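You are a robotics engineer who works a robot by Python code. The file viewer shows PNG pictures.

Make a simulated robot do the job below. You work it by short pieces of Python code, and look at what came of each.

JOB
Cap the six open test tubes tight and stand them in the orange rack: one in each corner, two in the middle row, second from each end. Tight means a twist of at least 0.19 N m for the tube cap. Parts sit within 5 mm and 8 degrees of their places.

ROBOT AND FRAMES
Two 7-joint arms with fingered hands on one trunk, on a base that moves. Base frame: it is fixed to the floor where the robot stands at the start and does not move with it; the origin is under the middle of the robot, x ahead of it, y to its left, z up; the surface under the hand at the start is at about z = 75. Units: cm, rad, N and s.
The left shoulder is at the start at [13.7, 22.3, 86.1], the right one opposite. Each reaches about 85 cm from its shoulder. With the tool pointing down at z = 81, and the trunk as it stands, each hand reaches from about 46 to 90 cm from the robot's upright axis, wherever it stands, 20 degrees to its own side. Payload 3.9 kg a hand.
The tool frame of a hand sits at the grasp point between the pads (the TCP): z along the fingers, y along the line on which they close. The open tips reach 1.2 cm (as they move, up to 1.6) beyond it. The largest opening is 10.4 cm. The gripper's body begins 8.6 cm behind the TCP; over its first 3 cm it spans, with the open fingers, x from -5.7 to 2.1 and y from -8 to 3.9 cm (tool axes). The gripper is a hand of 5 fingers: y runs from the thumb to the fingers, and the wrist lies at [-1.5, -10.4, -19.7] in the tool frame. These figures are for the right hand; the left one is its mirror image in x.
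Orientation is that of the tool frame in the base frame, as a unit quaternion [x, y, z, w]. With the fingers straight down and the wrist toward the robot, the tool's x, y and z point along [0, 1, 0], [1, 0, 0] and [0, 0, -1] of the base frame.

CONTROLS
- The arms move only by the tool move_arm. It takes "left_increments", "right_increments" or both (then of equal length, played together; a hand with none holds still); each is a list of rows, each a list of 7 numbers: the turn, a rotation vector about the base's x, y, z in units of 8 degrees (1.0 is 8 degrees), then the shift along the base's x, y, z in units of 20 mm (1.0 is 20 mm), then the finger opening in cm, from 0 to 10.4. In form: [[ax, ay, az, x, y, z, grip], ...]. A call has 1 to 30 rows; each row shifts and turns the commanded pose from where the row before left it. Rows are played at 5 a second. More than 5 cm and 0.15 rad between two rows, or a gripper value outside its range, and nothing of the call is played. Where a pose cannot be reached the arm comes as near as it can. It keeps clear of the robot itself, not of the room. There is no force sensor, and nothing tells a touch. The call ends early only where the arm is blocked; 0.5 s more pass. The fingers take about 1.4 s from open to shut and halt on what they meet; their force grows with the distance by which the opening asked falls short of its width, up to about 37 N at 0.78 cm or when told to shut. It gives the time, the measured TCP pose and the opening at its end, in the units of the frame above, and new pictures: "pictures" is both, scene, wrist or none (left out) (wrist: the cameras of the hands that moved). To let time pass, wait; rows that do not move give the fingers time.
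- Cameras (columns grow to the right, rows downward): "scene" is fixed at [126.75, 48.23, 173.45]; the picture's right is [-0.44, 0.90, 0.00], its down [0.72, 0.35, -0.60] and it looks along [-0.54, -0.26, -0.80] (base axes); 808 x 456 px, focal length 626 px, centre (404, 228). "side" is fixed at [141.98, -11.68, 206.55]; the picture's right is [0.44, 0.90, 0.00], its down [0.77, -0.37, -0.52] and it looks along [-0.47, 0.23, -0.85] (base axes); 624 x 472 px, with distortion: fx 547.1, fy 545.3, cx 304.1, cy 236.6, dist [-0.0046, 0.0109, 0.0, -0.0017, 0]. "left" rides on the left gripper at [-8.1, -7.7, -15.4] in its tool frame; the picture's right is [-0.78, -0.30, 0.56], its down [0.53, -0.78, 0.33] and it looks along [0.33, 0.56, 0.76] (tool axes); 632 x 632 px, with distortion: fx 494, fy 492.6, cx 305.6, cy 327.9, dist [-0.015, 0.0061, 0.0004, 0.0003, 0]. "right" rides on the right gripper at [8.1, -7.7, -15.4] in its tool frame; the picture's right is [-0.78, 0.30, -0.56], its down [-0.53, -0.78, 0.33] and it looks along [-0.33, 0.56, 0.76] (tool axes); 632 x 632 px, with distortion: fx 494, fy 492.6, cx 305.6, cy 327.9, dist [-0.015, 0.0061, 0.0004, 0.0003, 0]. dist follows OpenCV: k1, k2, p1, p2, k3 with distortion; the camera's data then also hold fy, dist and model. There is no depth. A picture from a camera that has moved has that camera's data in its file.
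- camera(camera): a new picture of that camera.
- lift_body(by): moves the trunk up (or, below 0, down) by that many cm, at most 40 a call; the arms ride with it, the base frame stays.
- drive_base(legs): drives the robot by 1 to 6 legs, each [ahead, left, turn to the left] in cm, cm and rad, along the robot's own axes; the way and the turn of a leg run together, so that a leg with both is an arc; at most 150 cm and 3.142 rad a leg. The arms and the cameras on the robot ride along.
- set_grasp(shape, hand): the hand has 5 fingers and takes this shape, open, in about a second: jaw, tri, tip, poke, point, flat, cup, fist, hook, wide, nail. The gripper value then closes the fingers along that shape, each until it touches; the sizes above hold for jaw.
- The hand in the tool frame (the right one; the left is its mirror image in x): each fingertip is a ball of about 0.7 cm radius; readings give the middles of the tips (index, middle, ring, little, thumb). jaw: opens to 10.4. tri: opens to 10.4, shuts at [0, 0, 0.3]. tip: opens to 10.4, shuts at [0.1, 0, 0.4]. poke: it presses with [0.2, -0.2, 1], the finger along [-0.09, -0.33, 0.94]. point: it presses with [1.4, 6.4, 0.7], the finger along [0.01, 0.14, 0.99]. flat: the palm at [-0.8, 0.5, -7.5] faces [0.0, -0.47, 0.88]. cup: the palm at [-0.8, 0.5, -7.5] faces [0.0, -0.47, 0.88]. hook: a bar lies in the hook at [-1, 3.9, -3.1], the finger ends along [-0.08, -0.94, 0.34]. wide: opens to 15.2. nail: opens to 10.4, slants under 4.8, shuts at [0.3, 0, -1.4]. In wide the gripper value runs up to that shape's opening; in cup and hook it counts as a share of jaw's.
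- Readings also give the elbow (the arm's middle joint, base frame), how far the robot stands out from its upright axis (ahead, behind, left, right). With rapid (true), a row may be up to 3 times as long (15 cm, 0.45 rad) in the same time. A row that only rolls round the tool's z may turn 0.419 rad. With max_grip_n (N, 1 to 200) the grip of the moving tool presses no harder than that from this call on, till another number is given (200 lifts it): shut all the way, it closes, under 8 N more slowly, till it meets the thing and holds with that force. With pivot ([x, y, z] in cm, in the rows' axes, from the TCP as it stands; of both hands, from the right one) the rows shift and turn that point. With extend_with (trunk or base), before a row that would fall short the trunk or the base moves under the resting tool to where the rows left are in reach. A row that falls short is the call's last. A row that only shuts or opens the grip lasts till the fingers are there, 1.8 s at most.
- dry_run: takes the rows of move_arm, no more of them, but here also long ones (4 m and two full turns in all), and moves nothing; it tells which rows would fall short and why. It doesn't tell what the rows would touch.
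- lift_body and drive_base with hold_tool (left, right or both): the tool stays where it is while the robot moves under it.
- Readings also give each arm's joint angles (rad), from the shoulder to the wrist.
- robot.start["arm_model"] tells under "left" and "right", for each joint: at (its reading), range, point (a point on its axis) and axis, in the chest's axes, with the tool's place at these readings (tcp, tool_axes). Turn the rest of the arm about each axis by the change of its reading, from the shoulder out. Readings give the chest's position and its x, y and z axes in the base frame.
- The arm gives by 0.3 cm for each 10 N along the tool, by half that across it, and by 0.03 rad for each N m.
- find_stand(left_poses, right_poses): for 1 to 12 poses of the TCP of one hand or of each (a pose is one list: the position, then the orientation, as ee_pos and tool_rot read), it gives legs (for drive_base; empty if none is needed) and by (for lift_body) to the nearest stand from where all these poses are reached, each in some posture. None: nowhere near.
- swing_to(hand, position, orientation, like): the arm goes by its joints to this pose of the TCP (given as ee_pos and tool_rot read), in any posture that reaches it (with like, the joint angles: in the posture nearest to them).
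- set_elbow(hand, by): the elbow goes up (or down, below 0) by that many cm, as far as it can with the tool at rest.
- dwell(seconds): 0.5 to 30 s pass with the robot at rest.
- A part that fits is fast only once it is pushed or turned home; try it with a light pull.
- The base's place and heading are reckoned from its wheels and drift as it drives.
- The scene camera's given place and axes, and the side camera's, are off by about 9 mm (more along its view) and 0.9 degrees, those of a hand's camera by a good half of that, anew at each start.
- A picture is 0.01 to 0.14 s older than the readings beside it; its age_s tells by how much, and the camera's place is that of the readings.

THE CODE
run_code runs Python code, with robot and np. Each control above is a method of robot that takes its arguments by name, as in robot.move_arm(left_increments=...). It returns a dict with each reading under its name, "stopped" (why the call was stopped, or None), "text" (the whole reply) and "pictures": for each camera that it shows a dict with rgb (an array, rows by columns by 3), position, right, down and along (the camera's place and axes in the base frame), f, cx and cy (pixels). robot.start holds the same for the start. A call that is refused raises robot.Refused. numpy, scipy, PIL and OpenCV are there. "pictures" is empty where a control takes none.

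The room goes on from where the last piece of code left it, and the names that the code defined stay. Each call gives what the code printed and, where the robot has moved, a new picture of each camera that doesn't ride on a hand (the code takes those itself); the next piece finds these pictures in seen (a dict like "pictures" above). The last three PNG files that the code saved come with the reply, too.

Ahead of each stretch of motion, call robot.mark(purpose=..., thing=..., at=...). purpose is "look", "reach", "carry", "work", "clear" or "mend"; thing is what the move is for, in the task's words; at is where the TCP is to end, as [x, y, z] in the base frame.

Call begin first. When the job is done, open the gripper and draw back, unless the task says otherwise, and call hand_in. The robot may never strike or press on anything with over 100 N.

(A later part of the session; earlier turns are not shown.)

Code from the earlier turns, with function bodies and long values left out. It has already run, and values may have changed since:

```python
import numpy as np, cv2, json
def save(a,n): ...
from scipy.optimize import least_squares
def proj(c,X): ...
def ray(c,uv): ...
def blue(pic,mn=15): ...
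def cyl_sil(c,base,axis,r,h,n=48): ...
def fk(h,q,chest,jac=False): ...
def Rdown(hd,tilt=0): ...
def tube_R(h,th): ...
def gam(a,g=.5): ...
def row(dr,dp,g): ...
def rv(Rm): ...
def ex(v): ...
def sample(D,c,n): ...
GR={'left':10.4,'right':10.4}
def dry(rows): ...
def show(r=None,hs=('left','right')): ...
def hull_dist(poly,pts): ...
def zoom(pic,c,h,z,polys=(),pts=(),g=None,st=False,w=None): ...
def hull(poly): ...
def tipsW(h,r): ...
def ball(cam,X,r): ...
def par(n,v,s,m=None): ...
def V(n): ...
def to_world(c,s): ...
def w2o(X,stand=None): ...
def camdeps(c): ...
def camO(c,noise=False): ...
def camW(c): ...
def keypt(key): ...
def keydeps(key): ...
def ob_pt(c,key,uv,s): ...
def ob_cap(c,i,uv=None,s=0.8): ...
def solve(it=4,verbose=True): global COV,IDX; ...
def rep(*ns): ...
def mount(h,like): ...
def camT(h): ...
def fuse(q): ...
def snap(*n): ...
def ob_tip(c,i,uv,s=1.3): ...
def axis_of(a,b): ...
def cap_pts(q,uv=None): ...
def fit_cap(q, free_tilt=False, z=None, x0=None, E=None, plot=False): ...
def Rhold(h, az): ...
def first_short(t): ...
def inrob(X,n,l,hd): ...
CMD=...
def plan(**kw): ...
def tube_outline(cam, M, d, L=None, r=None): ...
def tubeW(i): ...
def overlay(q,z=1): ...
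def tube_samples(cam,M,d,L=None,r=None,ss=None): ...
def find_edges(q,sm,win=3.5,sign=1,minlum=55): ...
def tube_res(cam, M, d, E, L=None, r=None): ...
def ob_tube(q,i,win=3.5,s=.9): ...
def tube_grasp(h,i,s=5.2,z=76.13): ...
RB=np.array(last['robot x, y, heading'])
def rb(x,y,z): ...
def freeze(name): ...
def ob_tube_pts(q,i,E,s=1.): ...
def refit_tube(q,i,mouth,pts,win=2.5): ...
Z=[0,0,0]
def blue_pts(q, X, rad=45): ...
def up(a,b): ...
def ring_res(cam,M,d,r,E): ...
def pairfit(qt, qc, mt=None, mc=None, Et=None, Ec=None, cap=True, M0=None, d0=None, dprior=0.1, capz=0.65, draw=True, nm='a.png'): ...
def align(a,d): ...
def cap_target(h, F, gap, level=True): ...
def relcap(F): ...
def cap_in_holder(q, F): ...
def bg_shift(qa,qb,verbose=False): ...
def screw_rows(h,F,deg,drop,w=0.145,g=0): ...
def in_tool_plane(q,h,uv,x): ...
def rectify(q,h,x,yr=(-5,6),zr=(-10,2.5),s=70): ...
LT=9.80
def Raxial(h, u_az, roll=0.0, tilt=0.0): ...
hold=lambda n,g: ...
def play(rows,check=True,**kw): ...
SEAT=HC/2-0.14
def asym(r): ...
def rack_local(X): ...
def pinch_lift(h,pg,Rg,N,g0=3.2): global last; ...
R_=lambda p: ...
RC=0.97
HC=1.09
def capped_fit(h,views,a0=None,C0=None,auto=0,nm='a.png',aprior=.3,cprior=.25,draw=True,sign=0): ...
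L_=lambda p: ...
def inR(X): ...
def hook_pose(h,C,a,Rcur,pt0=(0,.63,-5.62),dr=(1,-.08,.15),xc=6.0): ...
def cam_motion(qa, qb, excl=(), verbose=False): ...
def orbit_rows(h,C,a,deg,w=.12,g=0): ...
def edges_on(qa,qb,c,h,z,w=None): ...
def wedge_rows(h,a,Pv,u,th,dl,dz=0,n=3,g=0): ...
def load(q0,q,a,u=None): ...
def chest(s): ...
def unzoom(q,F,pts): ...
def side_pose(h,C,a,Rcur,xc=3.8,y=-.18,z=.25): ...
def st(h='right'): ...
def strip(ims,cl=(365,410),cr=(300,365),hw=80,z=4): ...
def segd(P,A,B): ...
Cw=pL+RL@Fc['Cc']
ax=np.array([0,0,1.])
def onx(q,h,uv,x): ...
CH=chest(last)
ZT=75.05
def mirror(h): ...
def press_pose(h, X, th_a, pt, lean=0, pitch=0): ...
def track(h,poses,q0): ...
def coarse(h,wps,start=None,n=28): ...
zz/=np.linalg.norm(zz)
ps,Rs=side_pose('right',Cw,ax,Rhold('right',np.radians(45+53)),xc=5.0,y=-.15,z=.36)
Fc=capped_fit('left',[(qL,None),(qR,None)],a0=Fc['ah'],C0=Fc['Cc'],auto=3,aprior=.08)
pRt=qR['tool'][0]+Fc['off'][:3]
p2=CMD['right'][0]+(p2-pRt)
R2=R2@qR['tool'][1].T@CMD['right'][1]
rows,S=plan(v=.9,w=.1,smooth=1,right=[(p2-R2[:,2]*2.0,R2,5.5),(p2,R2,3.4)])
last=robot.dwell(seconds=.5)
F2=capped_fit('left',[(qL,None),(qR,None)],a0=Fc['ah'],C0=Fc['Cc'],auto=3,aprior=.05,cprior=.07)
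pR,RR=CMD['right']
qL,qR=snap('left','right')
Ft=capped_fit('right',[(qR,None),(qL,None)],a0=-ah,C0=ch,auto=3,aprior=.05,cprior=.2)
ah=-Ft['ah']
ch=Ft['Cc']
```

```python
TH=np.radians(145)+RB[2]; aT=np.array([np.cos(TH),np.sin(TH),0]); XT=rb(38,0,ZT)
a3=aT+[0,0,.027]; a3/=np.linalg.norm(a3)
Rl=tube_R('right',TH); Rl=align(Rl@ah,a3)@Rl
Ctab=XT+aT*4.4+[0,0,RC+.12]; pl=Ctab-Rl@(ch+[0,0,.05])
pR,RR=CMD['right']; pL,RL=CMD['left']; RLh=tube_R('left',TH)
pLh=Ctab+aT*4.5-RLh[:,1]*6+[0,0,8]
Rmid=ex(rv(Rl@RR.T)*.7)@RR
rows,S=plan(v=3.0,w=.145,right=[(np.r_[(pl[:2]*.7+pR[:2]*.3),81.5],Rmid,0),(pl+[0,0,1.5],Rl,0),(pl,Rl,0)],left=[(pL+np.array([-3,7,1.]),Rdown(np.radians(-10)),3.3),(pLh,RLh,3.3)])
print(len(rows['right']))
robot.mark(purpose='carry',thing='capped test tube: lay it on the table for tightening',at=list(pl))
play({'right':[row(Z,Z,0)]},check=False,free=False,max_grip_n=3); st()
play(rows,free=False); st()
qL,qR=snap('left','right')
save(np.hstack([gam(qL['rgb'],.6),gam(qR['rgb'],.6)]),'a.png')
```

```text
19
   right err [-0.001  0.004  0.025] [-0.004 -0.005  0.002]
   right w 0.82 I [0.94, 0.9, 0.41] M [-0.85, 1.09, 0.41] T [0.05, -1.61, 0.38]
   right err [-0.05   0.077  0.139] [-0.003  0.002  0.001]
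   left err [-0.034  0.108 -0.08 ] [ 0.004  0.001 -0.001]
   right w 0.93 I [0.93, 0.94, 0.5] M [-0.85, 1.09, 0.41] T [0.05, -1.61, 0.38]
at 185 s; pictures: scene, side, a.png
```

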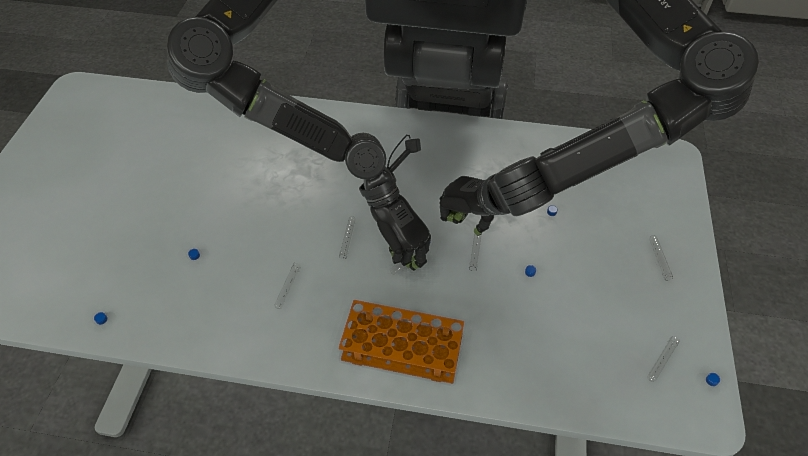

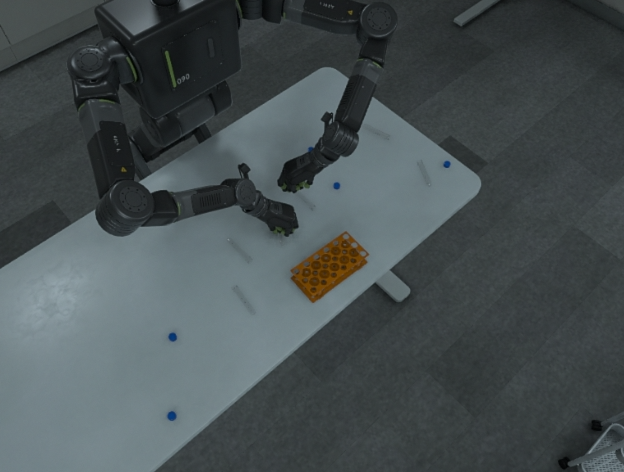

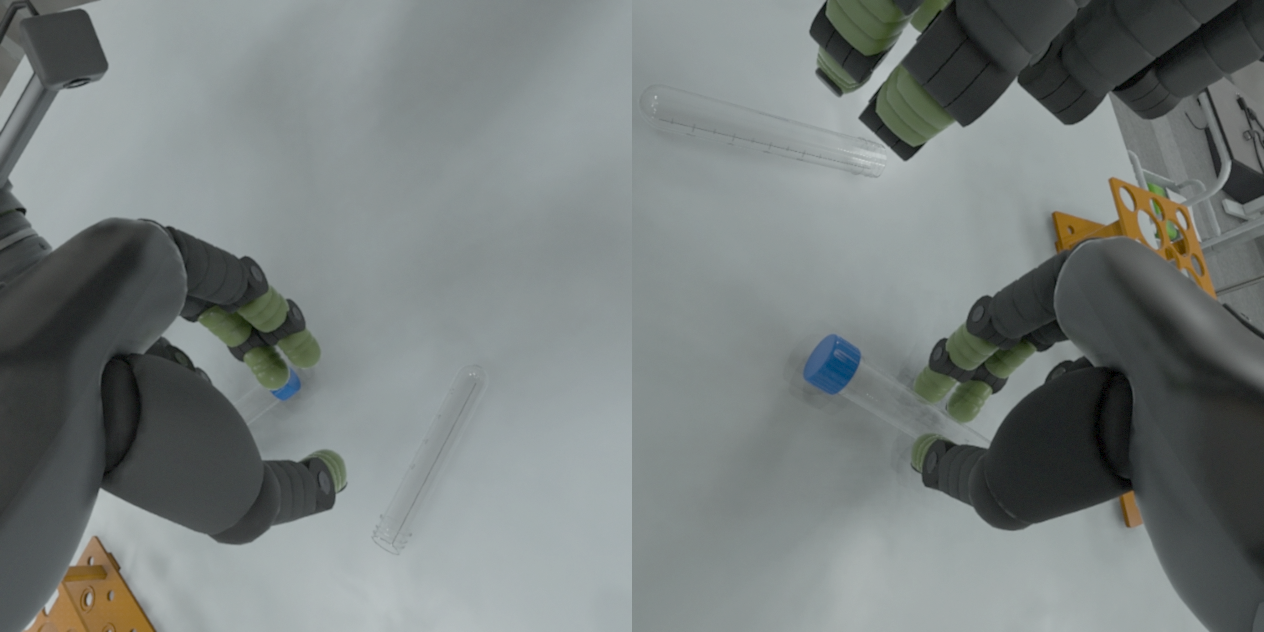

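```python
pR,RR=CMD['right']
robot.mark(purpose='clear',thing='capped test tube: let go on the table',at=list(pR-aT*3.5+[0,0,3.2]))
play({'right':[row(Z,[0,0,-.15],0)]},free=False)
play({'right':[row(Z,Z,3.4)]},free=False)
rows,S=plan(v=2,smooth=1,right=[(pR+[0,0,1.5],RR,3.4),(pR-aT*4.0+[0,0,3.0],tube_R('right',TH),3.4)]); play(rows)
robot.mark(purpose='reach',thing='tube and cap: press them on the table to tighten',at=list(CMD['right'][0]))
last=robot.set_grasp(shape='hook',hand='right'); GR['right']=10.4
last=robot.set_grasp(shape='hook',hand='left'); GR['left']=10.4
qL,qR=snap('left','right'); show()
save(np.hstack([gam(qL['rgb'],.6),gam(qR['rgb'],.6)]),'a.png')
```

```text
right err [0.09  0.027 0.129] [-0.003  0.002  0.001]
   right err [0.07  0.027 0.129] [-0.003  0.002  0.001]
   right err [ 0.026  0.019 -0.001] [ 0.     0.    -0.001]
t 192.3 stopped None chest [27.25, 9.9, 120.98]
left [59.98 28.7  84.05] x [ 0.938 -0.347 -0.003] z [-0.001  0.004 -1.   ] hd -110.3 w 4.01 
   q [1.459, 0.668, -1.946, 1.747, 2.086, -0.923, -1.424] elb [46.16, 57.61, 116.7] 
   tips [[-0.79, 3.47, -1.47], [1.04, 4.01, -0.78], [2.86, 3.17, -1.4], [4.73, 2.52, -2.94], [-4.85, 4.97, -4.26]]
right [70.55 18.49 79.87] x [-0.938  0.347  0.   ] z [ 0.  0. -1.] hd 69.7 w 4.0 
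   q [1.48, 0.501, -2.147, 1.796, -2.459, 0.471, -2.208] elb [68.6, -17.04, 116.71] 
   tips [[0.8, 3.26, -1.58], [-1.13, 3.67, -1.09], [-2.7, 3.07, -1.56], [-4.62, 2.24, -3.09], [4.89, 4.87, -4.03]]
at 192 s; pictures: scene, side, a.png
```

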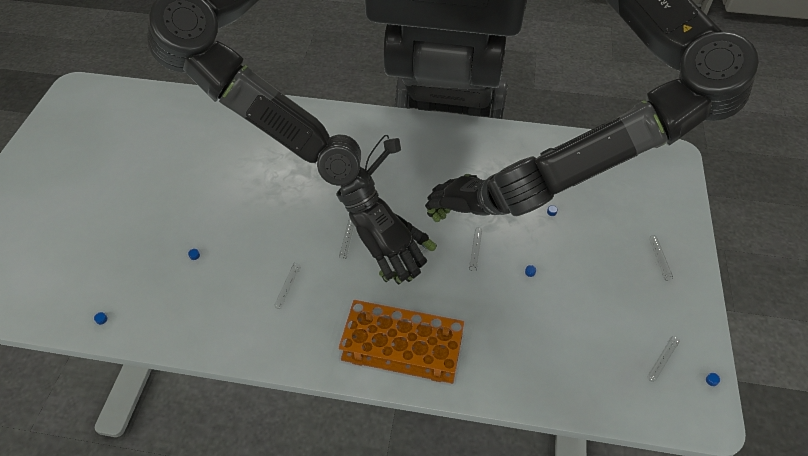

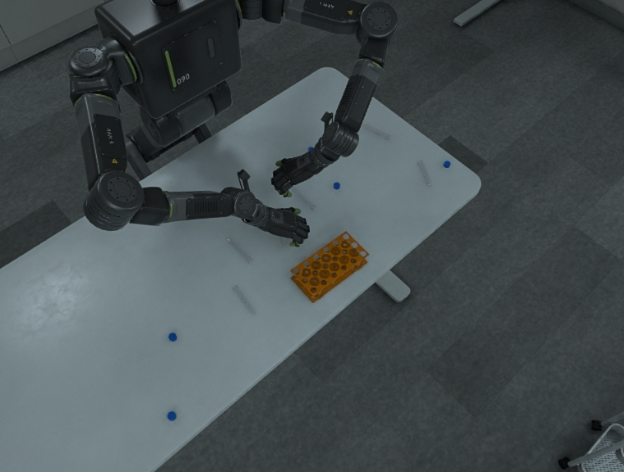

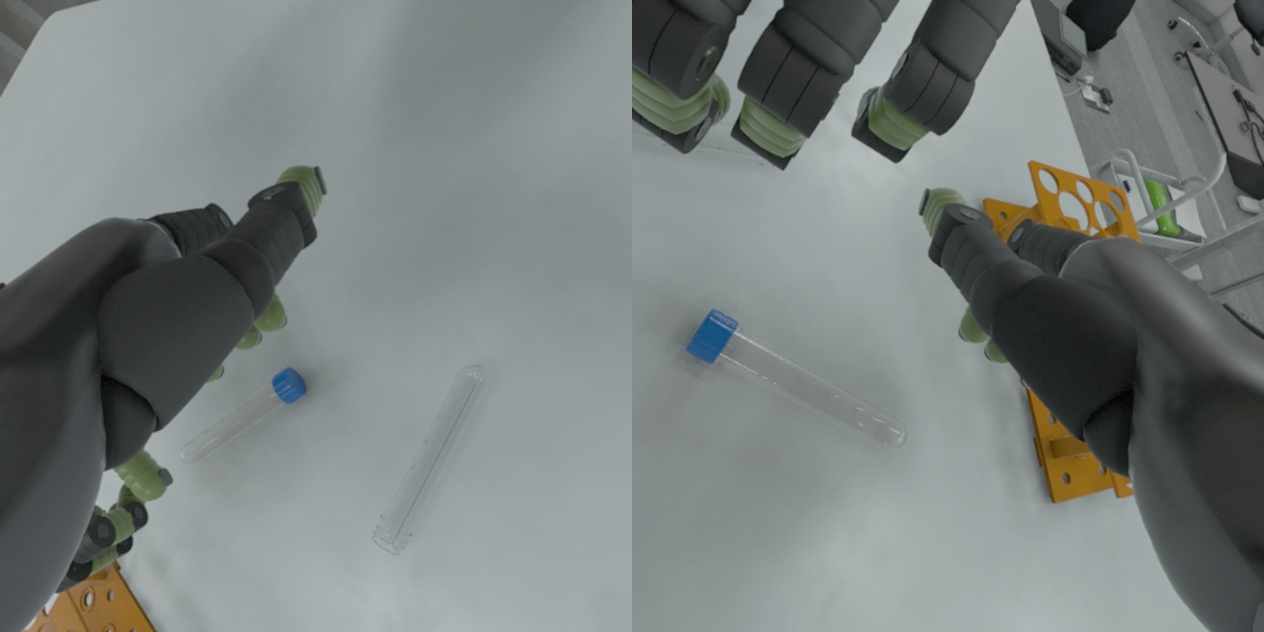

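```python
TILT=(RC-.735)/8.67
def lying_fit(q,C0,th0,auto=3,E0=None,zs=.08,draw=True):
    cam=camO(q); E=np.zeros((0,2)) if E0 is None else np.array(E0,float); Em=E.copy()
    b=min(blue(q),key=lambda b:np.linalg.norm(np.array(b[:2])-proj(cam,np.r_[C0[:2],ZT+RC])[0])); t,d=ray(cam,np.array(b[:2])); C0=t+d*(ZT+RC-t[2])/d[2]
    B=blue_pts(q,C0,45)
    def un(x): return np.r_[x[:2],ZT+RC+x[3]],np.array([np.cos(x[2]),np.sin(x[2]),TILT])/np.hypot(1,TILT)
    def f(x):
        C,a=un(x); r=[[x[3]/zs,x[4]/.5,(x[2]-th0)/.3],asym((hull_dist(cyl_sil(cam,C-a*HC/2,a,RC,HC),B)-x[4])/.5)*.4]
        if len(E): r.append(tube_res(cam,C+a*SEAT,a,E,L=LT)/.9)
        return np.concatenate(r)
    x=np.r_[C0[:2],th0,0,0]
    if auto:   # coarse search of the direction
        def sc(t):
            C,a=un(np.r_[x[:2],t,0]); e=find_edges(q,tube_samples(cam,C+a*SEAT,a,L=LT),2,sign=1); return np.minimum(e[:,2],4).sum() if len(e) else 0
        ts=th0+np.radians(np.arange(-22,22.1,.7)); x[2]=ts[np.argmax([sc(t) for t in ts])]
    for it in range(auto+1):
        if auto:
            C,a=un(x); e=find_edges(q,tube_samples(cam,C+a*SEAT,a,L=LT),3 if it==0 else 2,sign=1); E=np.vstack([Em,e[:,:2] if len(e) else np.zeros((0,2))])
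        s=least_squares(f,x,loss='soft_l1',f_scale=1.5); x=s.x
    C,a=un(x); o=dict(C=C,a=a,th=x[2],B=C+a*(SEAT-LT)); print(q['name'],'cap',C,'dir %.1f'%np.degrees(x[2]),'cost %.1f/%d'%(s.cost,len(s.fun)))
    if draw:
        u_=proj(cam,[o['B'],C]); cen=u_.mean(0); hw=int(max(np.abs(u_-cen).max()+35,60))
        o['im']=cv2.resize(zoom(q,cen,hw,4,[tube_outline(cam,C+a*SEAT,a,L=LT)[0],hull(cyl_sil(cam,C-a*HC/2,a,RC,HC))],list(B)+list(E),g=.7),(700,700),interpolation=cv2.INTER_AREA)
    return o
LL=lying_fit(qL,Ctab,TH); LR=lying_fit(qR,Ctab,TH); save(np.hstack([LL['im'],LR['im']]),'b.png')
print(Ctab,np.degrees(TH))
C=(LL['C']+LR['C'])/2; th=(LL['th']+LR['th'])/2; a=np.array([np.cos(th),np.sin(th),0])
KC=(-2.7,2.2,-2.95); KT=(.75,3.0,-2.7)
pc,Rc=press_pose('left',np.r_[C[:2],ZT+2*RC+1.2],th,KC,pitch=7)
pt_,Rt=press_pose('right',np.r_[(C-a*8.2)[:2],ZT+1.47+1.2],th,KT,lean=5,pitch=7)
print(Rc,Rt)
rows,S=plan(v=2.2,smooth=1.5,left=[(pc+[0,0,2.5]-Rc[:,1]*1.0,Rc,1.5),(pc,Rc,.6)],right=[(pt_+[0,0,3],Rt,2.5),(pt_+[0,0,1.0],Rt,.6),(pt_,Rt,.6)])
for (p,Rm,g),(p2,R2,g2) in zip(S['left'],S['right']): print(np.round(p,1),round(g,1),np.round(p2,1),round(g2,1))
print(dry(rows))
```

```text
left cap [62.032 21.431 76.095] dir 161.0 cost 9.7/81
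right cap [62.112 21.231 76.187] dir 161.4 cost 5.4/97
[62.163 21.406 76.14 ] 159.78231111437526
[[ 0.947 -0.32   0.039]
 [-0.323 -0.939  0.115]
 [ 0.    -0.122 -0.993]] [[-0.943  0.33   0.043]
 [ 0.321  0.936 -0.143]
 [-0.087 -0.121 -0.989]]
[60.  28.6 84.1] 10.4 [70.7 18.6 79.8] 10.4
[60.1 28.2 83.3] 9.1 [70.5 18.  79.6] 9.1
[60.3 27.3 81.6] 6.6 [70.2 16.9 79.1] 6.3
[60.5 26.4 79.9] 4.1 [69.8 15.8 78.5] 3.4
[60.6 25.6 78.2] 1.6 [69.7 15.3 77.4] 1.5
[60.4 24.9 76.4] 0.9 [69.7 15.3 76.1] 0.6
[60.3 24.6 75.5] 0.6 [69.7 15.2 75.5] 0.6
every row is in reach
at 192 s; pictures: scene, side, b.png
```

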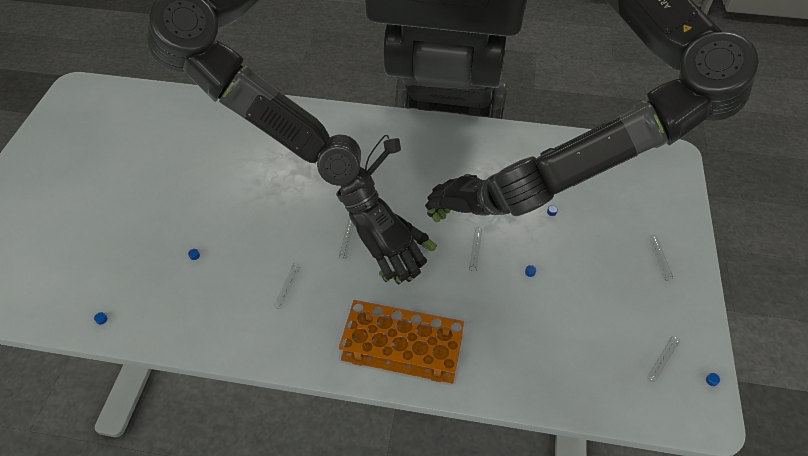

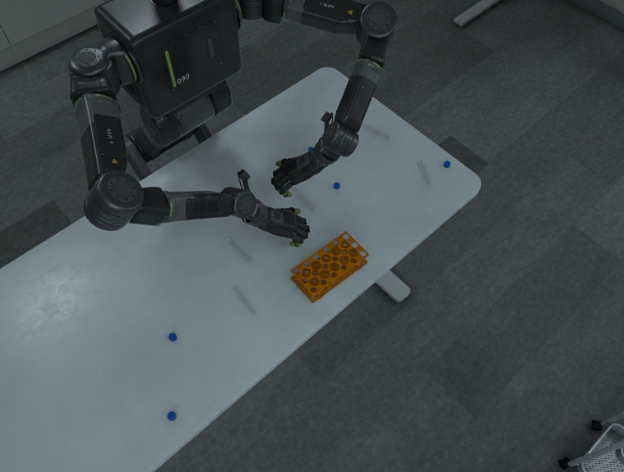

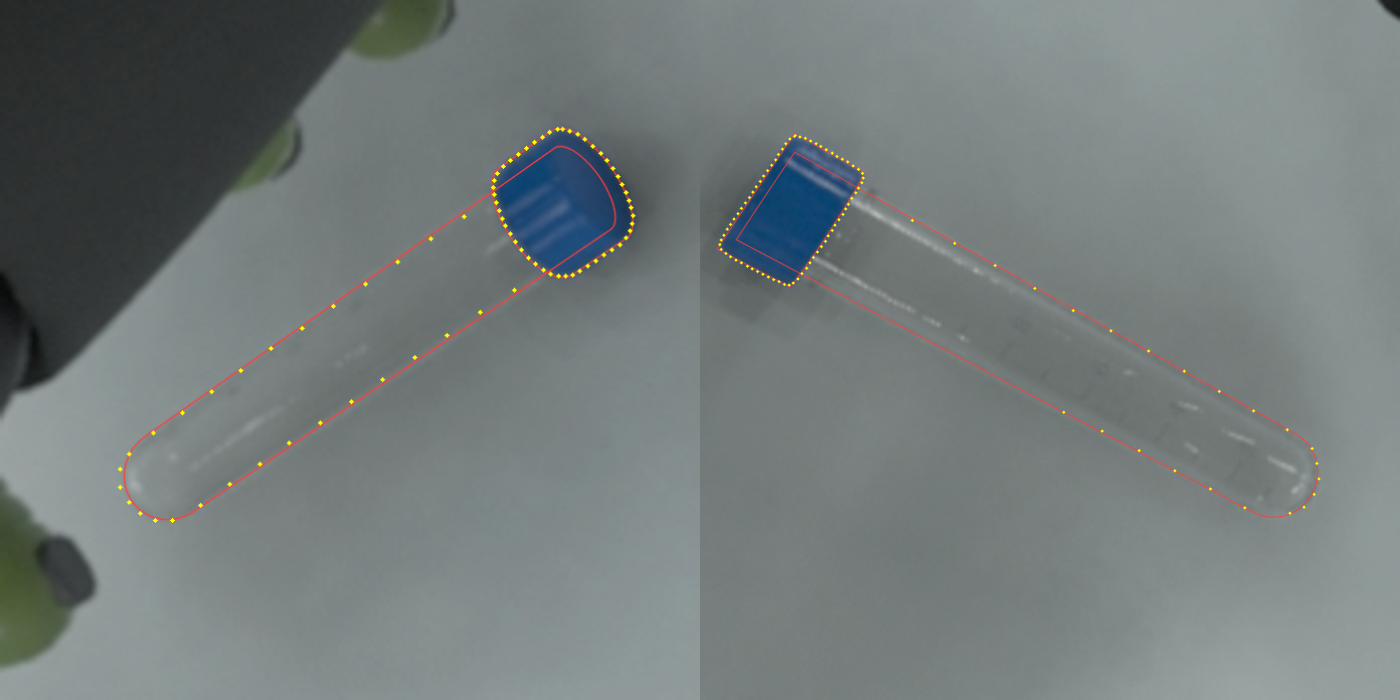

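```python
robot.mark(purpose='reach',thing='tube and cap: press them on the table to tighten',at=list(pc))
rows,S=plan(v=1.6,smooth=1.5,left=[(pc+[0,0,2.5]-Rc[:,1]*1.0,Rc,.6),(pc,Rc,.6)],right=[(pt_+[0,0,3],Rt,1.5),(pt_+[0,0,1.0],Rt,.6),(pt_,Rt,.6)])
play(rows,free=False,max_grip_n=200); show()
qL,qR,qS,qD=snap('left','right','scene','side'); qhL,qhR,qhS,qhD=qL,qR,qS,qD
save(np.hstack([gam(qL['rgb'],.5),gam(qR['rgb'],.5)]),'a.png')
save(np.hstack([zoom(qS,proj(camO(qS),C-a*4)[0],50,9,g=.55),zoom(qD,proj(camO(qD),C-a*4)[0],50,9,g=.55)]),'b.png')
```

```text
left err [ 0.093 -0.019 -0.   ] [-0.     0.    -0.004]
   right err [-0.175 -0.059  0.13 ] [-0.001 -0.    -0.003]
t 194.3 stopped None chest [27.26, 9.86, 120.98]
left [60.43 24.59 75.53] x [ 0.945 -0.326 -0.   ] z [ 0.04   0.115 -0.993] hd -109.0 w 1.5 
   q [1.37, 0.452, -2.08, 1.632, 1.897, -0.723, -1.258] elb [50.13, 52.19, 113.56] 
   tips [[-0.7, 0.68, -4.07], [1.0, 0.71, -3.7], [2.74, 0.5, -3.93], [4.54, 0.51, -4.47], [-3.9, 5.29, -4.39]]
right [69.49 15.19 75.61] x [-0.942  0.324 -0.088] z [ 0.042 -0.145 -0.989] hd 70.4 w 1.46 
   q [1.408, 0.49, -2.168, 1.787, -2.492, 0.593, -2.267] elb [68.58, -16.79, 114.54] 
   tips [[0.69, 0.62, -4.11], [-0.96, 0.69, -3.68], [-2.66, 0.53, -3.89], [-4.46, 0.49, -4.61], [3.88, 5.32, -4.4]]
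at 195 s; pictures: scene, side, a.png, b.png
```

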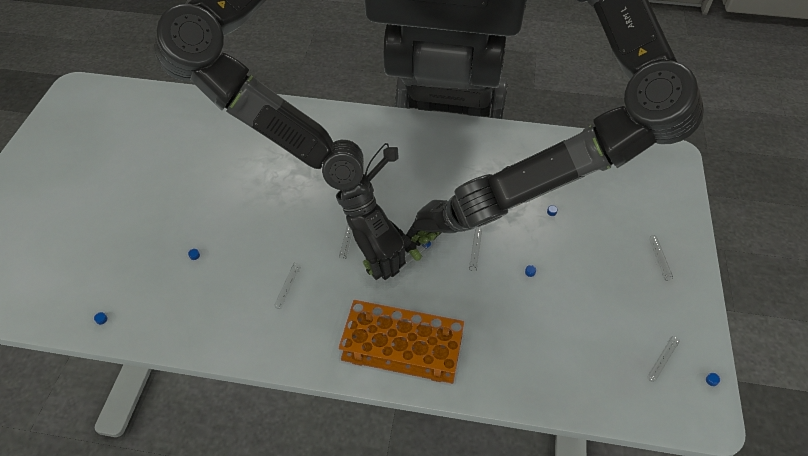

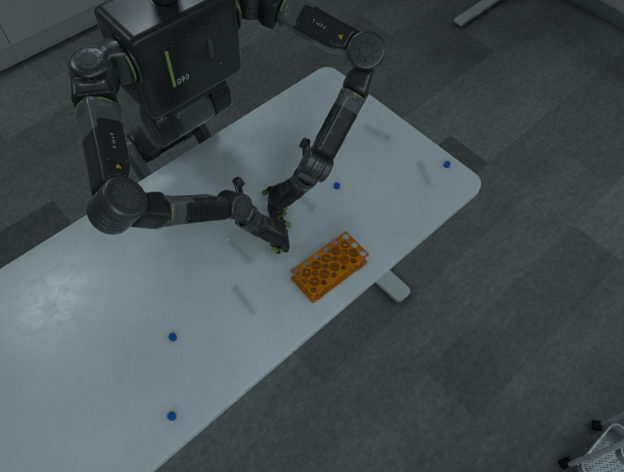

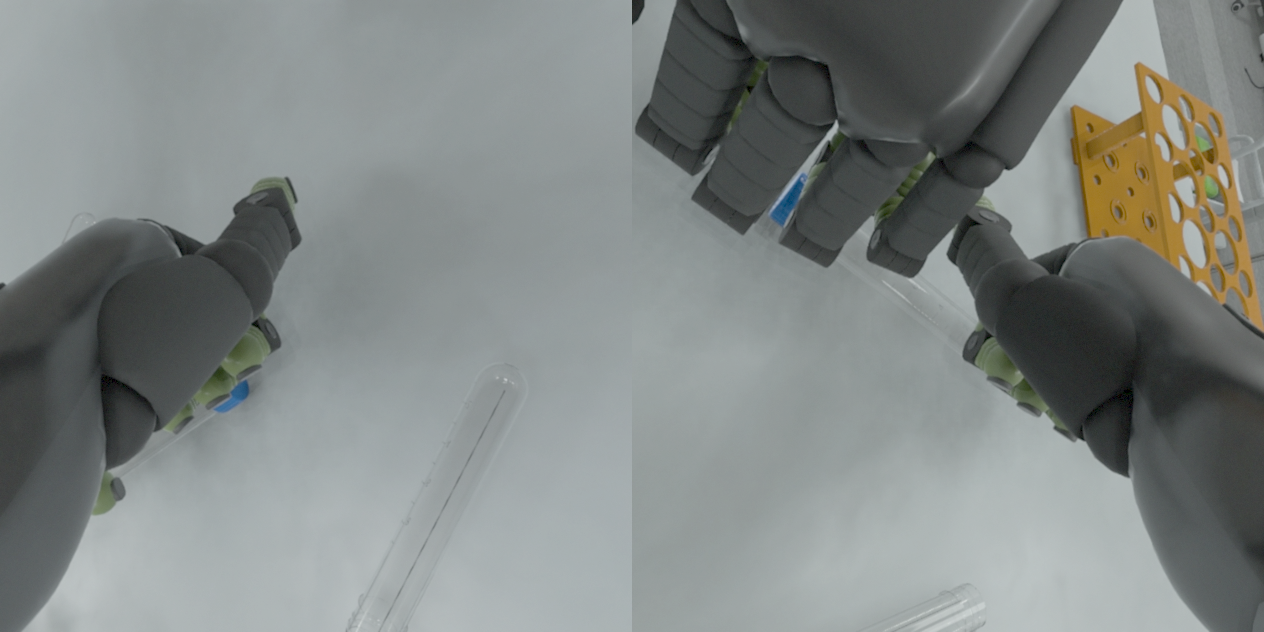

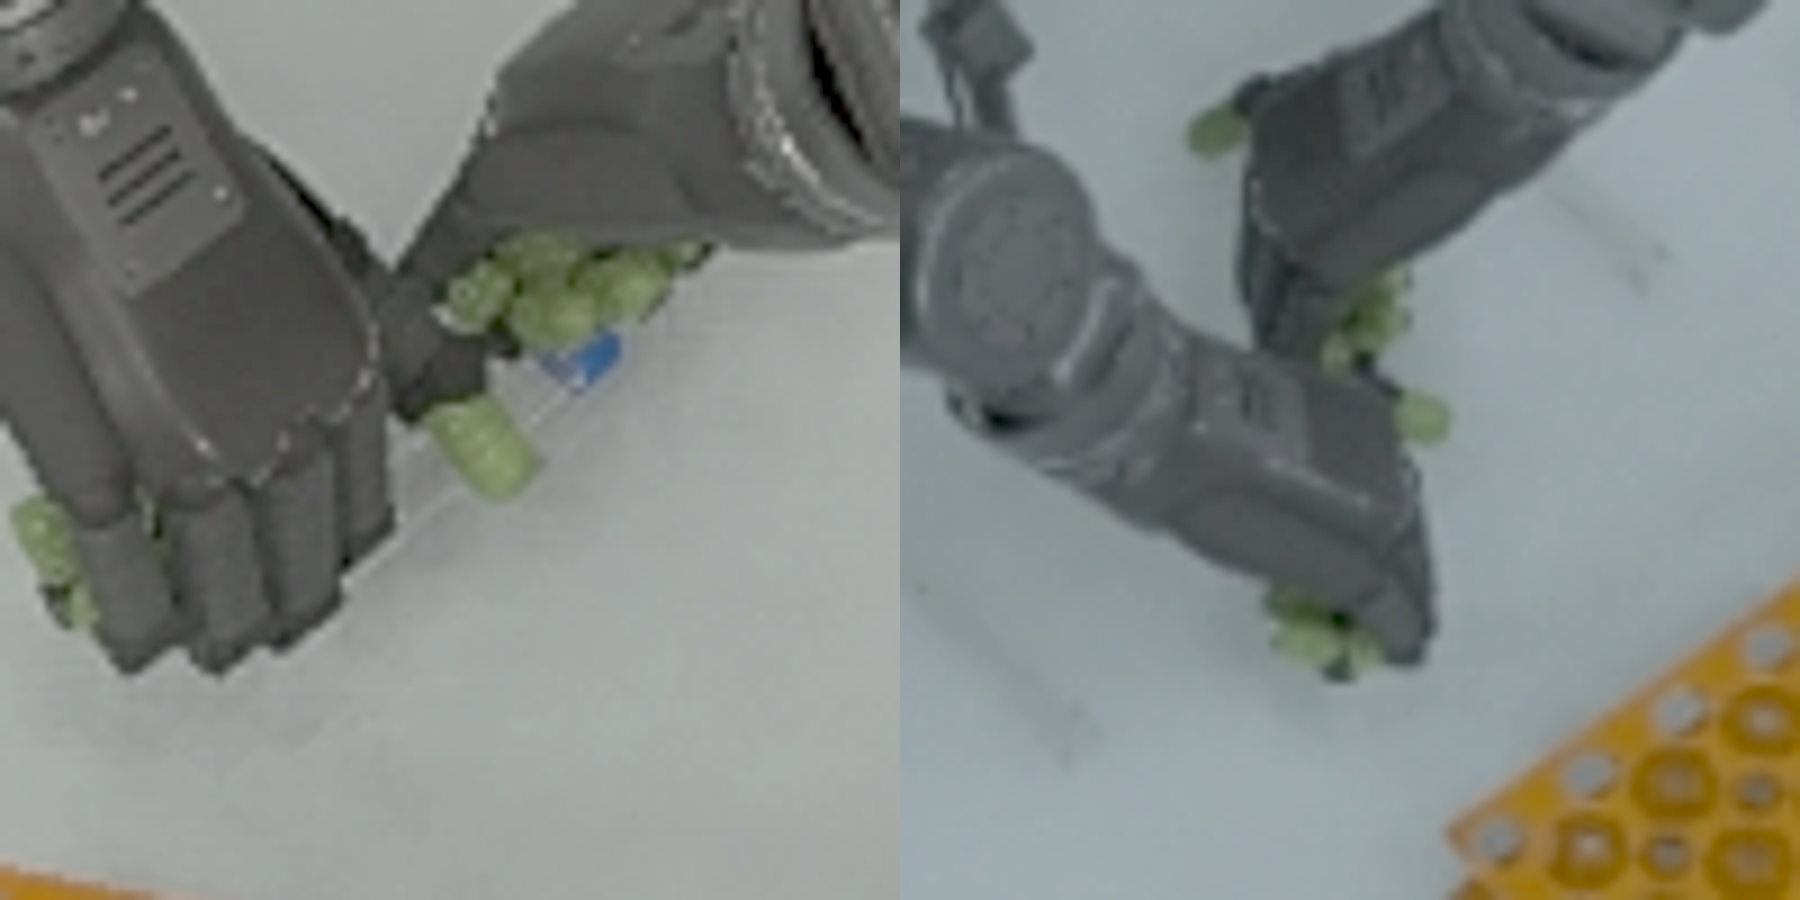

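```python
print(qL['state']['left_fingertips'],qL['state']['right_fingertips'],qL['state']['time'])
def cylx(c,x0,x1,r):
    t=np.linspace(0,2*np.pi,25); return np.vstack([np.c_[np.full(25,x),c[0]+r*np.cos(t),c[1]+r*np.sin(t)] for x in(x0,x1)])
def W_(q,X): p,Rm=q['tool']; return p+np.array(X)@Rm.T
save(np.hstack([zoom(qR,(190,190),120,4,g=.45,w=190)]),'a.png')
save(np.hstack([zoom(qL,(235,375),70,6,g=.45),zoom(qR,(385,380),70,6,g=.45)]),'b.png')
```

```text
[[-0.7, 0.68, -4.07], [1.0, 0.71, -3.7], [2.74, 0.5, -3.93], [4.54, 0.51, -4.47], [-3.9, 5.29, -4.39]] [[0.69, 0.62, -4.11], [-0.96, 0.69, -3.68], [-2.66, 0.53, -3.89], [-4.46, 0.49, -4.61], [3.88, 5.32, -4.4]] 194.3
at 195 s; pictures: a.png, b.png
```

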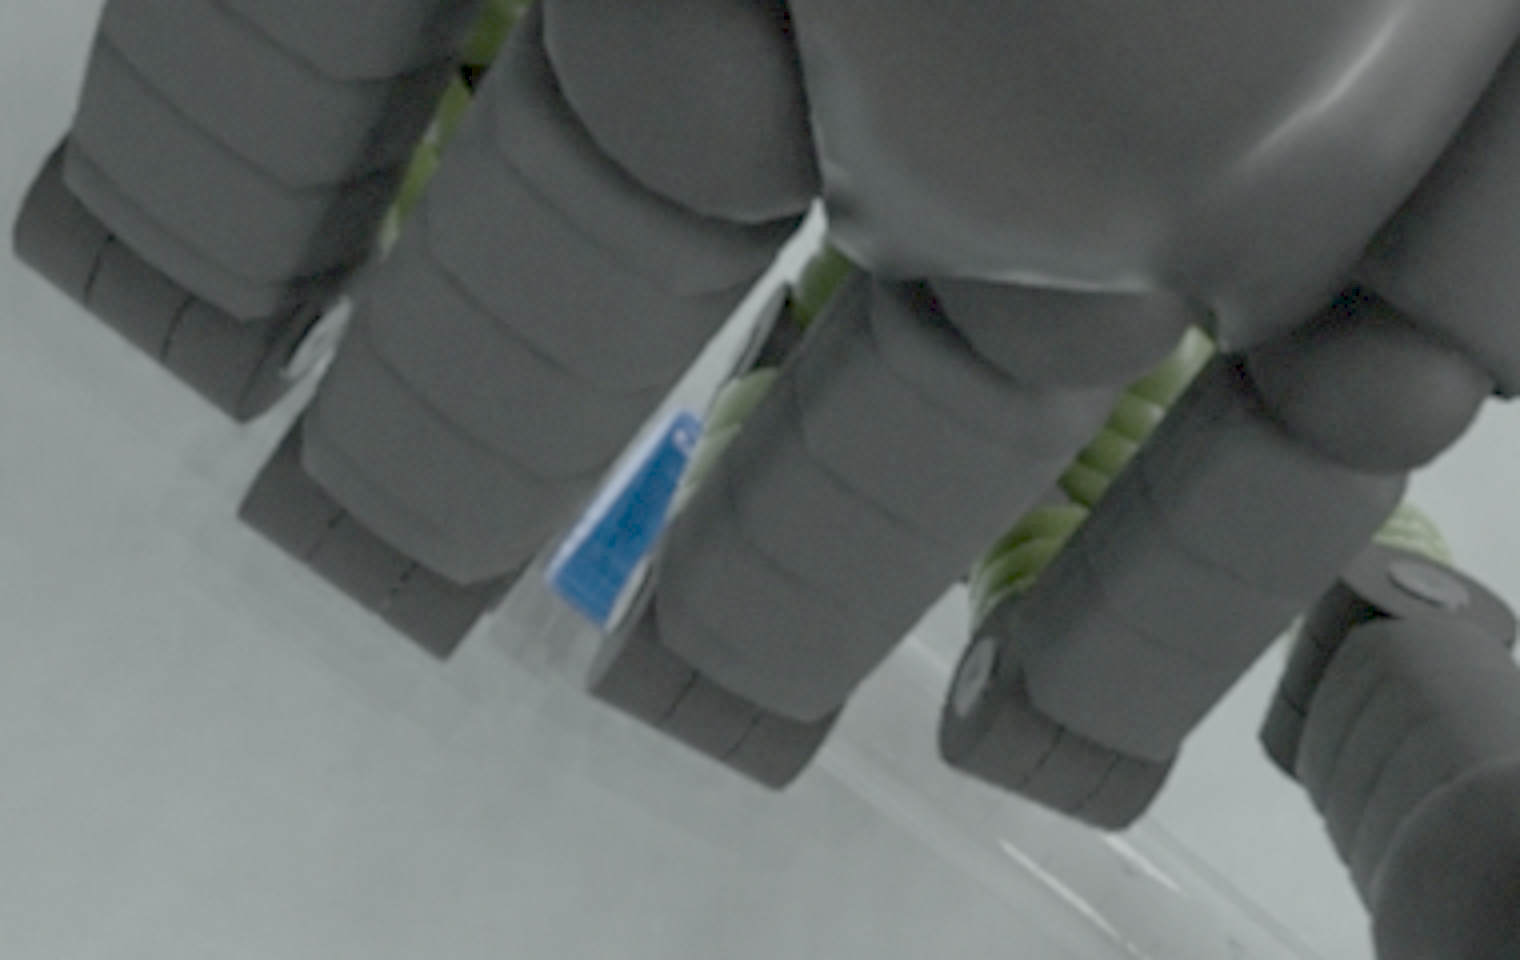

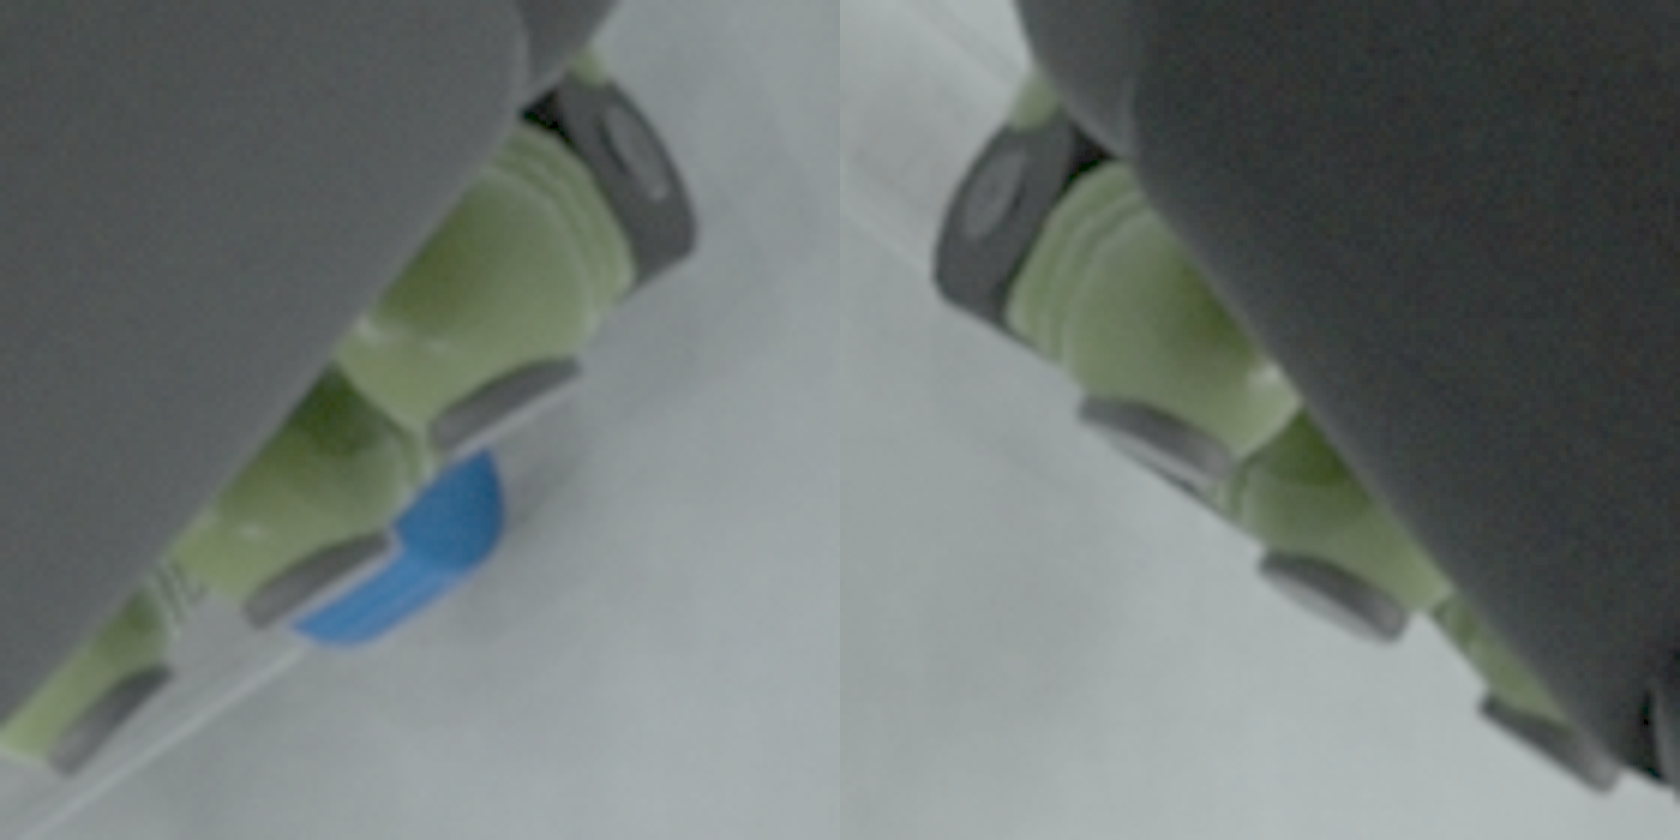

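```python
D1=onx(qL,'left',(165+638/6,305+150/6),-1.5); D2=onx(qR,'right',(315+(998-840)/6,310+195/6),1.5); print('DIP',D1,D2)
Di=(D1[1:]+D2[1:])/2; ti=np.array([.65,-4.09]); dd=(ti-Di)/np.linalg.norm(ti-Di); print('distal',np.linalg.norm(ti-Di),np.degrees(np.arctan2(-dd[0],dd[1])))
pl_,Rl_=qL['tool']
def rayL(uv):
    t,d=ray(camO(qR),np.array(uv,float)); return Rl_.T@(t-pl_),Rl_.T@d
for nm,uv,Dp,L2 in(('index',(312/4,70+345/4),Di,2.5),('ring',(630/4,70+600/4),np.array([.52,-3.91])-dd*1.7,2.4),('little',(975/4,70+677/4),np.array([.5,-4.54])-dd*1.55,1.9)):
    t,d=rayL(uv); ss=np.arange(8,25,.01); P=t+ss[:,None]*d; e=np.linalg.norm(P[:,1:]-Dp,axis=1)-L2; k=np.nonzero(e[:-1]*e[1:]<0)[0]
    for j in k: v=Dp-P[j,1:]; print(nm,'DIP',Dp,'PIP',P[j],'middle dir %.0f'%np.degrees(np.arctan2(-v[0],v[1])))
    if not len(k): print(nm,'min',e.min(),P[e.argmin()])
print(t)
# knuckle ends (silhouette) for the x of each finger
for nm,a_,b_ in(('index',(18,255),(245,422)),('middle',(238,515),(445,660)),('ring',(588,690),(782,790)),('little',(945,760),(1120,832))):
    o=[]
    for uv in(a_,b_):
        t,d=rayL((uv[0]/4,70+uv[1]/4)); o.append(t+d*(-2.9-t[2])/d[2])
    print(nm,o)
```

```text
DIP [-1.5    1.739 -2.907] [ 1.5    1.412 -3.151]
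distal 1.4076475967581092 138.90277658905399
index DIP [ 1.575 -3.029] PIP [-0.035  4.075 -3.081] middle dir 89
index DIP [ 1.575 -3.029] PIP [-0.255  3.29  -1.211] middle dir 137
ring DIP [ 1.637 -2.629] PIP [ 2.632  4.035 -2.75 ] middle dir 87
ring DIP [ 1.637 -2.629] PIP [ 2.758  3.253 -0.859] middle dir 138
little DIP [ 1.519 -3.372] PIP [ 4.889  3.33  -3.956] middle dir 72
little DIP [ 1.519 -3.372] PIP [ 5.461  2.135 -1.581] middle dir 161
[  1.651  10.097 -17.405]
index [array([-1.674,  4.744, -2.9  ]), array([-0.065,  4.755, -2.9  ])]
middle [array([ 0.261,  5.329, -2.9  ]), array([ 1.847,  5.322, -2.9  ])]
ring [array([ 2.749,  4.872, -2.9  ]), array([ 4.33 ,  4.604, -2.9  ])]
little [array([ 5.294,  3.558, -2.9  ]), array([ 6.909,  3.091, -2.9  ])]
at 195 s; pictures: none, as the robot has not moved
```

```python
def pose3(h,q):
    s=q['state']; p,Rm=q['tool']; pf,Rf,_=fk(h,s[h+'_joint angles'],CH); return dict(p=p,R=Rm,pf=pf,Rf=Rf,cp=CMD[h][0].copy(),cR=CMD[h][1].copy())
def give(r0,r):
    dc=r['cp']-r0['cp']; Rc_=r['cR']@r0['cR'].T
    t=((r['p']-r0['p'])*.55+(r['pf']-r0['pf'])*.45-dc)*10
    w=(rv(r['R']@r0['R'].T@Rc_.T)*.5+rv(r['Rf']@r0['Rf'].T@Rc_.T)*.5)*1e3
    return t,w
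def gauge(h,r0,q,th):
    t,w=give(r0,pose3(h,q)); a=np.array([np.cos(th),np.sin(th),0]); b=np.cross(a,[0,0,1.]); B=np.array([a,b,[0,0,1.]])
    print('  %s give mm (along, across, up)'%h,np.round(B@t,1),'turn mrad',np.round(B@w,1)); return B@t,B@w
KC=(-3.25,3.05,-2.1); KT=(.72,3.9,-2.65)
pc,Rc=press_pose('left',np.r_[C[:2],ZT+2*RC+.5],th,KC,pitch=10)
pt_,Rt=press_pose('right',np.r_[(C-a*8.2)[:2],ZT+1.47+.7],th,KT,lean=5,pitch=15)
print(pc-CMD['left'][0],pt_-CMD['right'][0])
rows,S=plan(v=.6,w=.06,left=[(pc,Rc,.6)],right=[(pt_,Rt,.6)]); play(rows,free=False)
qL,qR=snap('left','right'); zL,zR=pose3('left',qL),pose3('right',qR); ims=[(qL,qR)]; st(); st('left')
robot.mark(purpose='work',thing='press tube and cap on the table to tighten the cap',at=list(pc-[0,0,1]))
play({h:[row(Z,[0,0,-d/3],.6)]*3 for h,d in(('left',.9),('right',1.1))},free=False)
qL,qR=snap('left','right'); ims.append((qL,qR)); gauge('left',zL,qL,th); gauge('right',zR,qR,th); print(last['left_fingertips'],last['right_fingertips'])
save(np.vstack([np.hstack([gam(a_['rgb'],.5),gam(b_['rgb'],.5)]) for a_,b_ in ims]),'a.png')
```

```text
[-0.254  0.959  0.421] [-0.461 -1.054  0.258]
   left err [-0.033 -0.088  0.088] [-0.002 -0.001 -0.   ]
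   right err [ 0.037 -0.085  0.192] [-0.     0.003 -0.001]
   right w 0.25 I [0.83, 0.26, -5.2] M [-0.98, 0.08, -4.98] T [4.93, 4.79, -4.13]
   left w 0.26 I [-0.8, 0.22, -5.25] M [0.95, 0.28, -4.88] T [-4.68, 5.03, -4.14]
   left err [-0.103 -0.108  0.048] [-0.002 -0.001 -0.002]
   right err [0.037 0.085 0.242] [0.006 0.002 0.003]
  left give mm (along, across, up) [-0.4 -0.7  0.6] turn mrad [0.7 0.2 0.1]
  right give mm (along, across, up) [0.1 2.  0.8] turn mrad [-5.4  0.8  3.1]
[[-0.8, 0.22, -5.25], [0.95, 0.28, -4.88], [2.66, -0.18, -5.3], [4.43, -0.3, -6.23], [-4.91, 4.76, -4.21]] [[0.83, 0.26, -5.2], [-0.98, 0.08, -4.98], [-2.74, -0.19, -5.35], [-4.36, -0.28, -6.12], [4.91, 4.79, -4.07]]
at 197 s; pictures: scene, side, a.png
```

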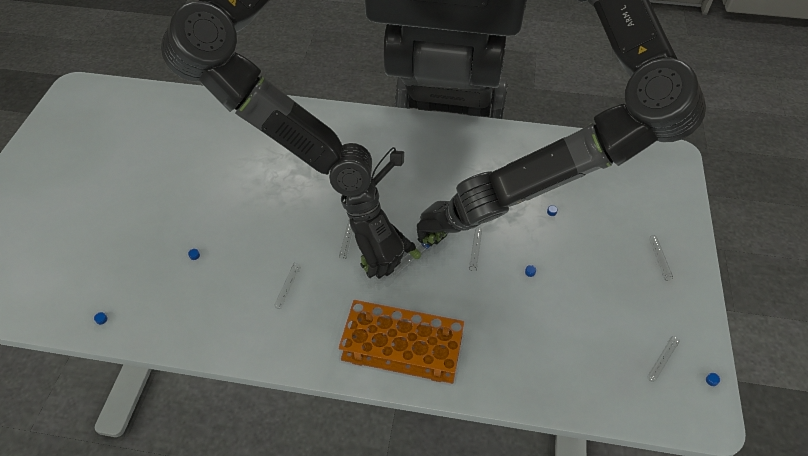

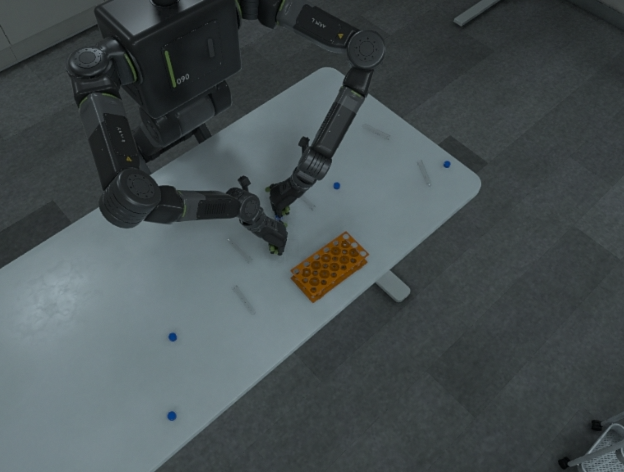

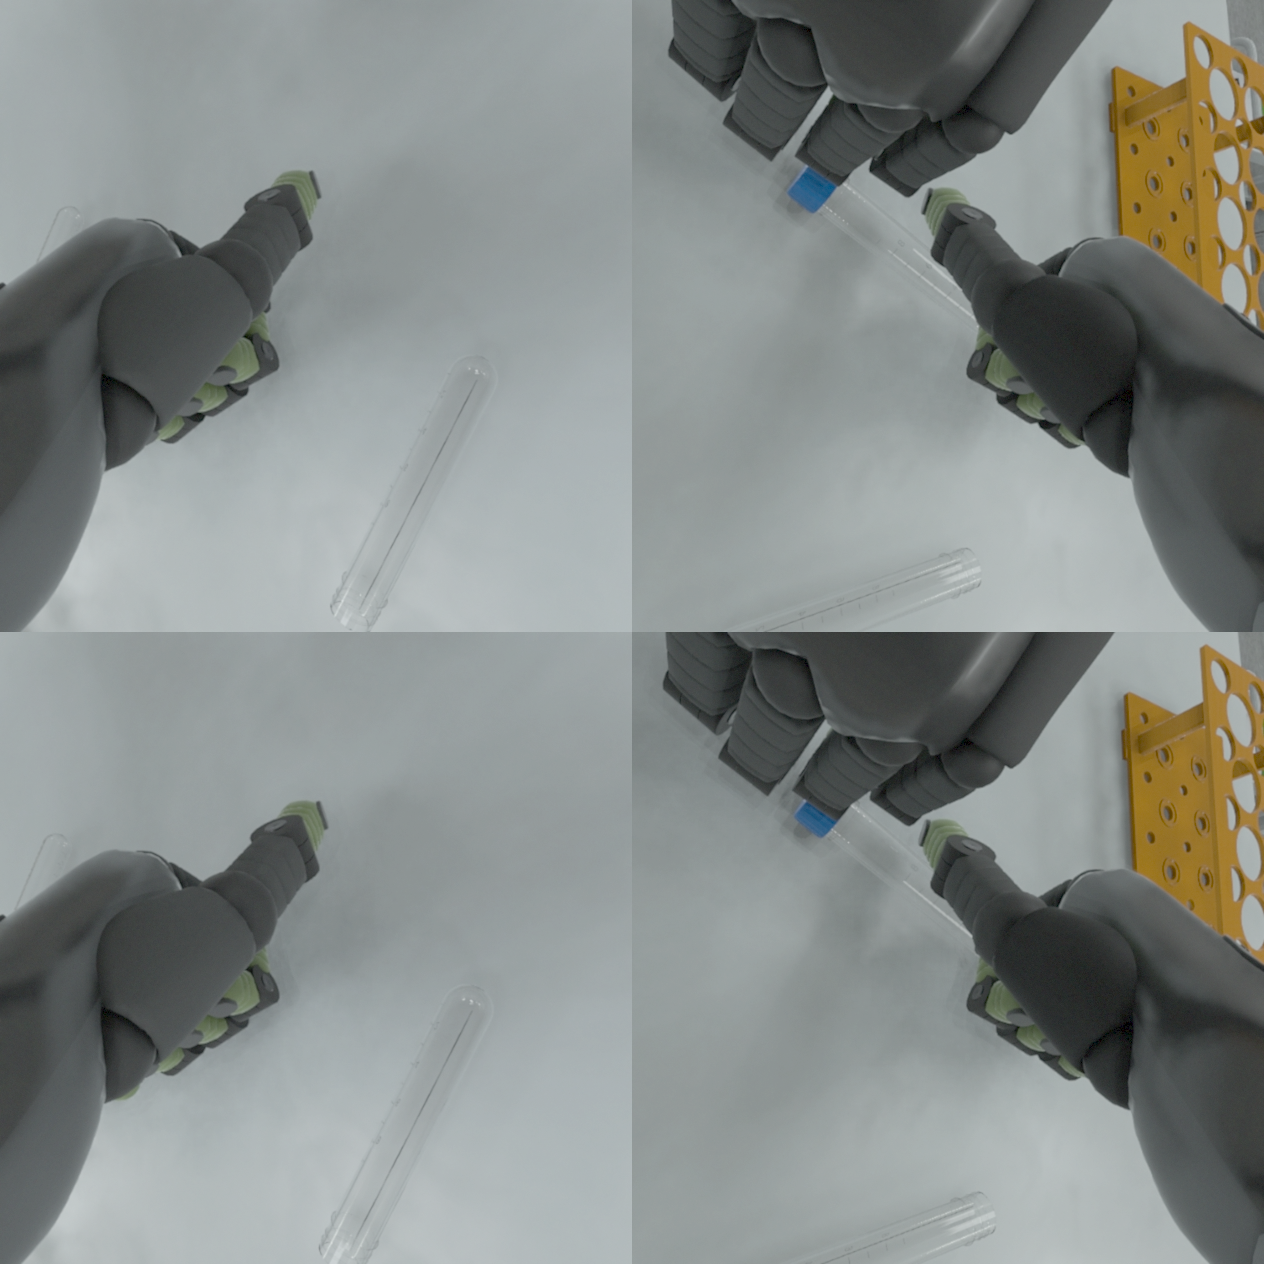

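```python
LR0=lying_fit(ims[0][1],C,th); LR1=lying_fit(qR,C,th)
save(np.hstack([LR0['im'],LR1['im']]),'c.png')
save(zoom(qR,(170,130),100,5,g=.45,w=170),'a.png')
save(np.hstack([zoom(qL,(225,380),70,6,g=.45),zoom(qR,(390,385),70,6,g=.45)]),'b.png')
```

```text
right cap [62.07  21.046 75.992] dir 163.2 cost 15.8/74
right cap [61.998 20.89  75.996] dir 168.8 cost 19.7/62
at 197 s; pictures: c.png, a.png, b.png
```

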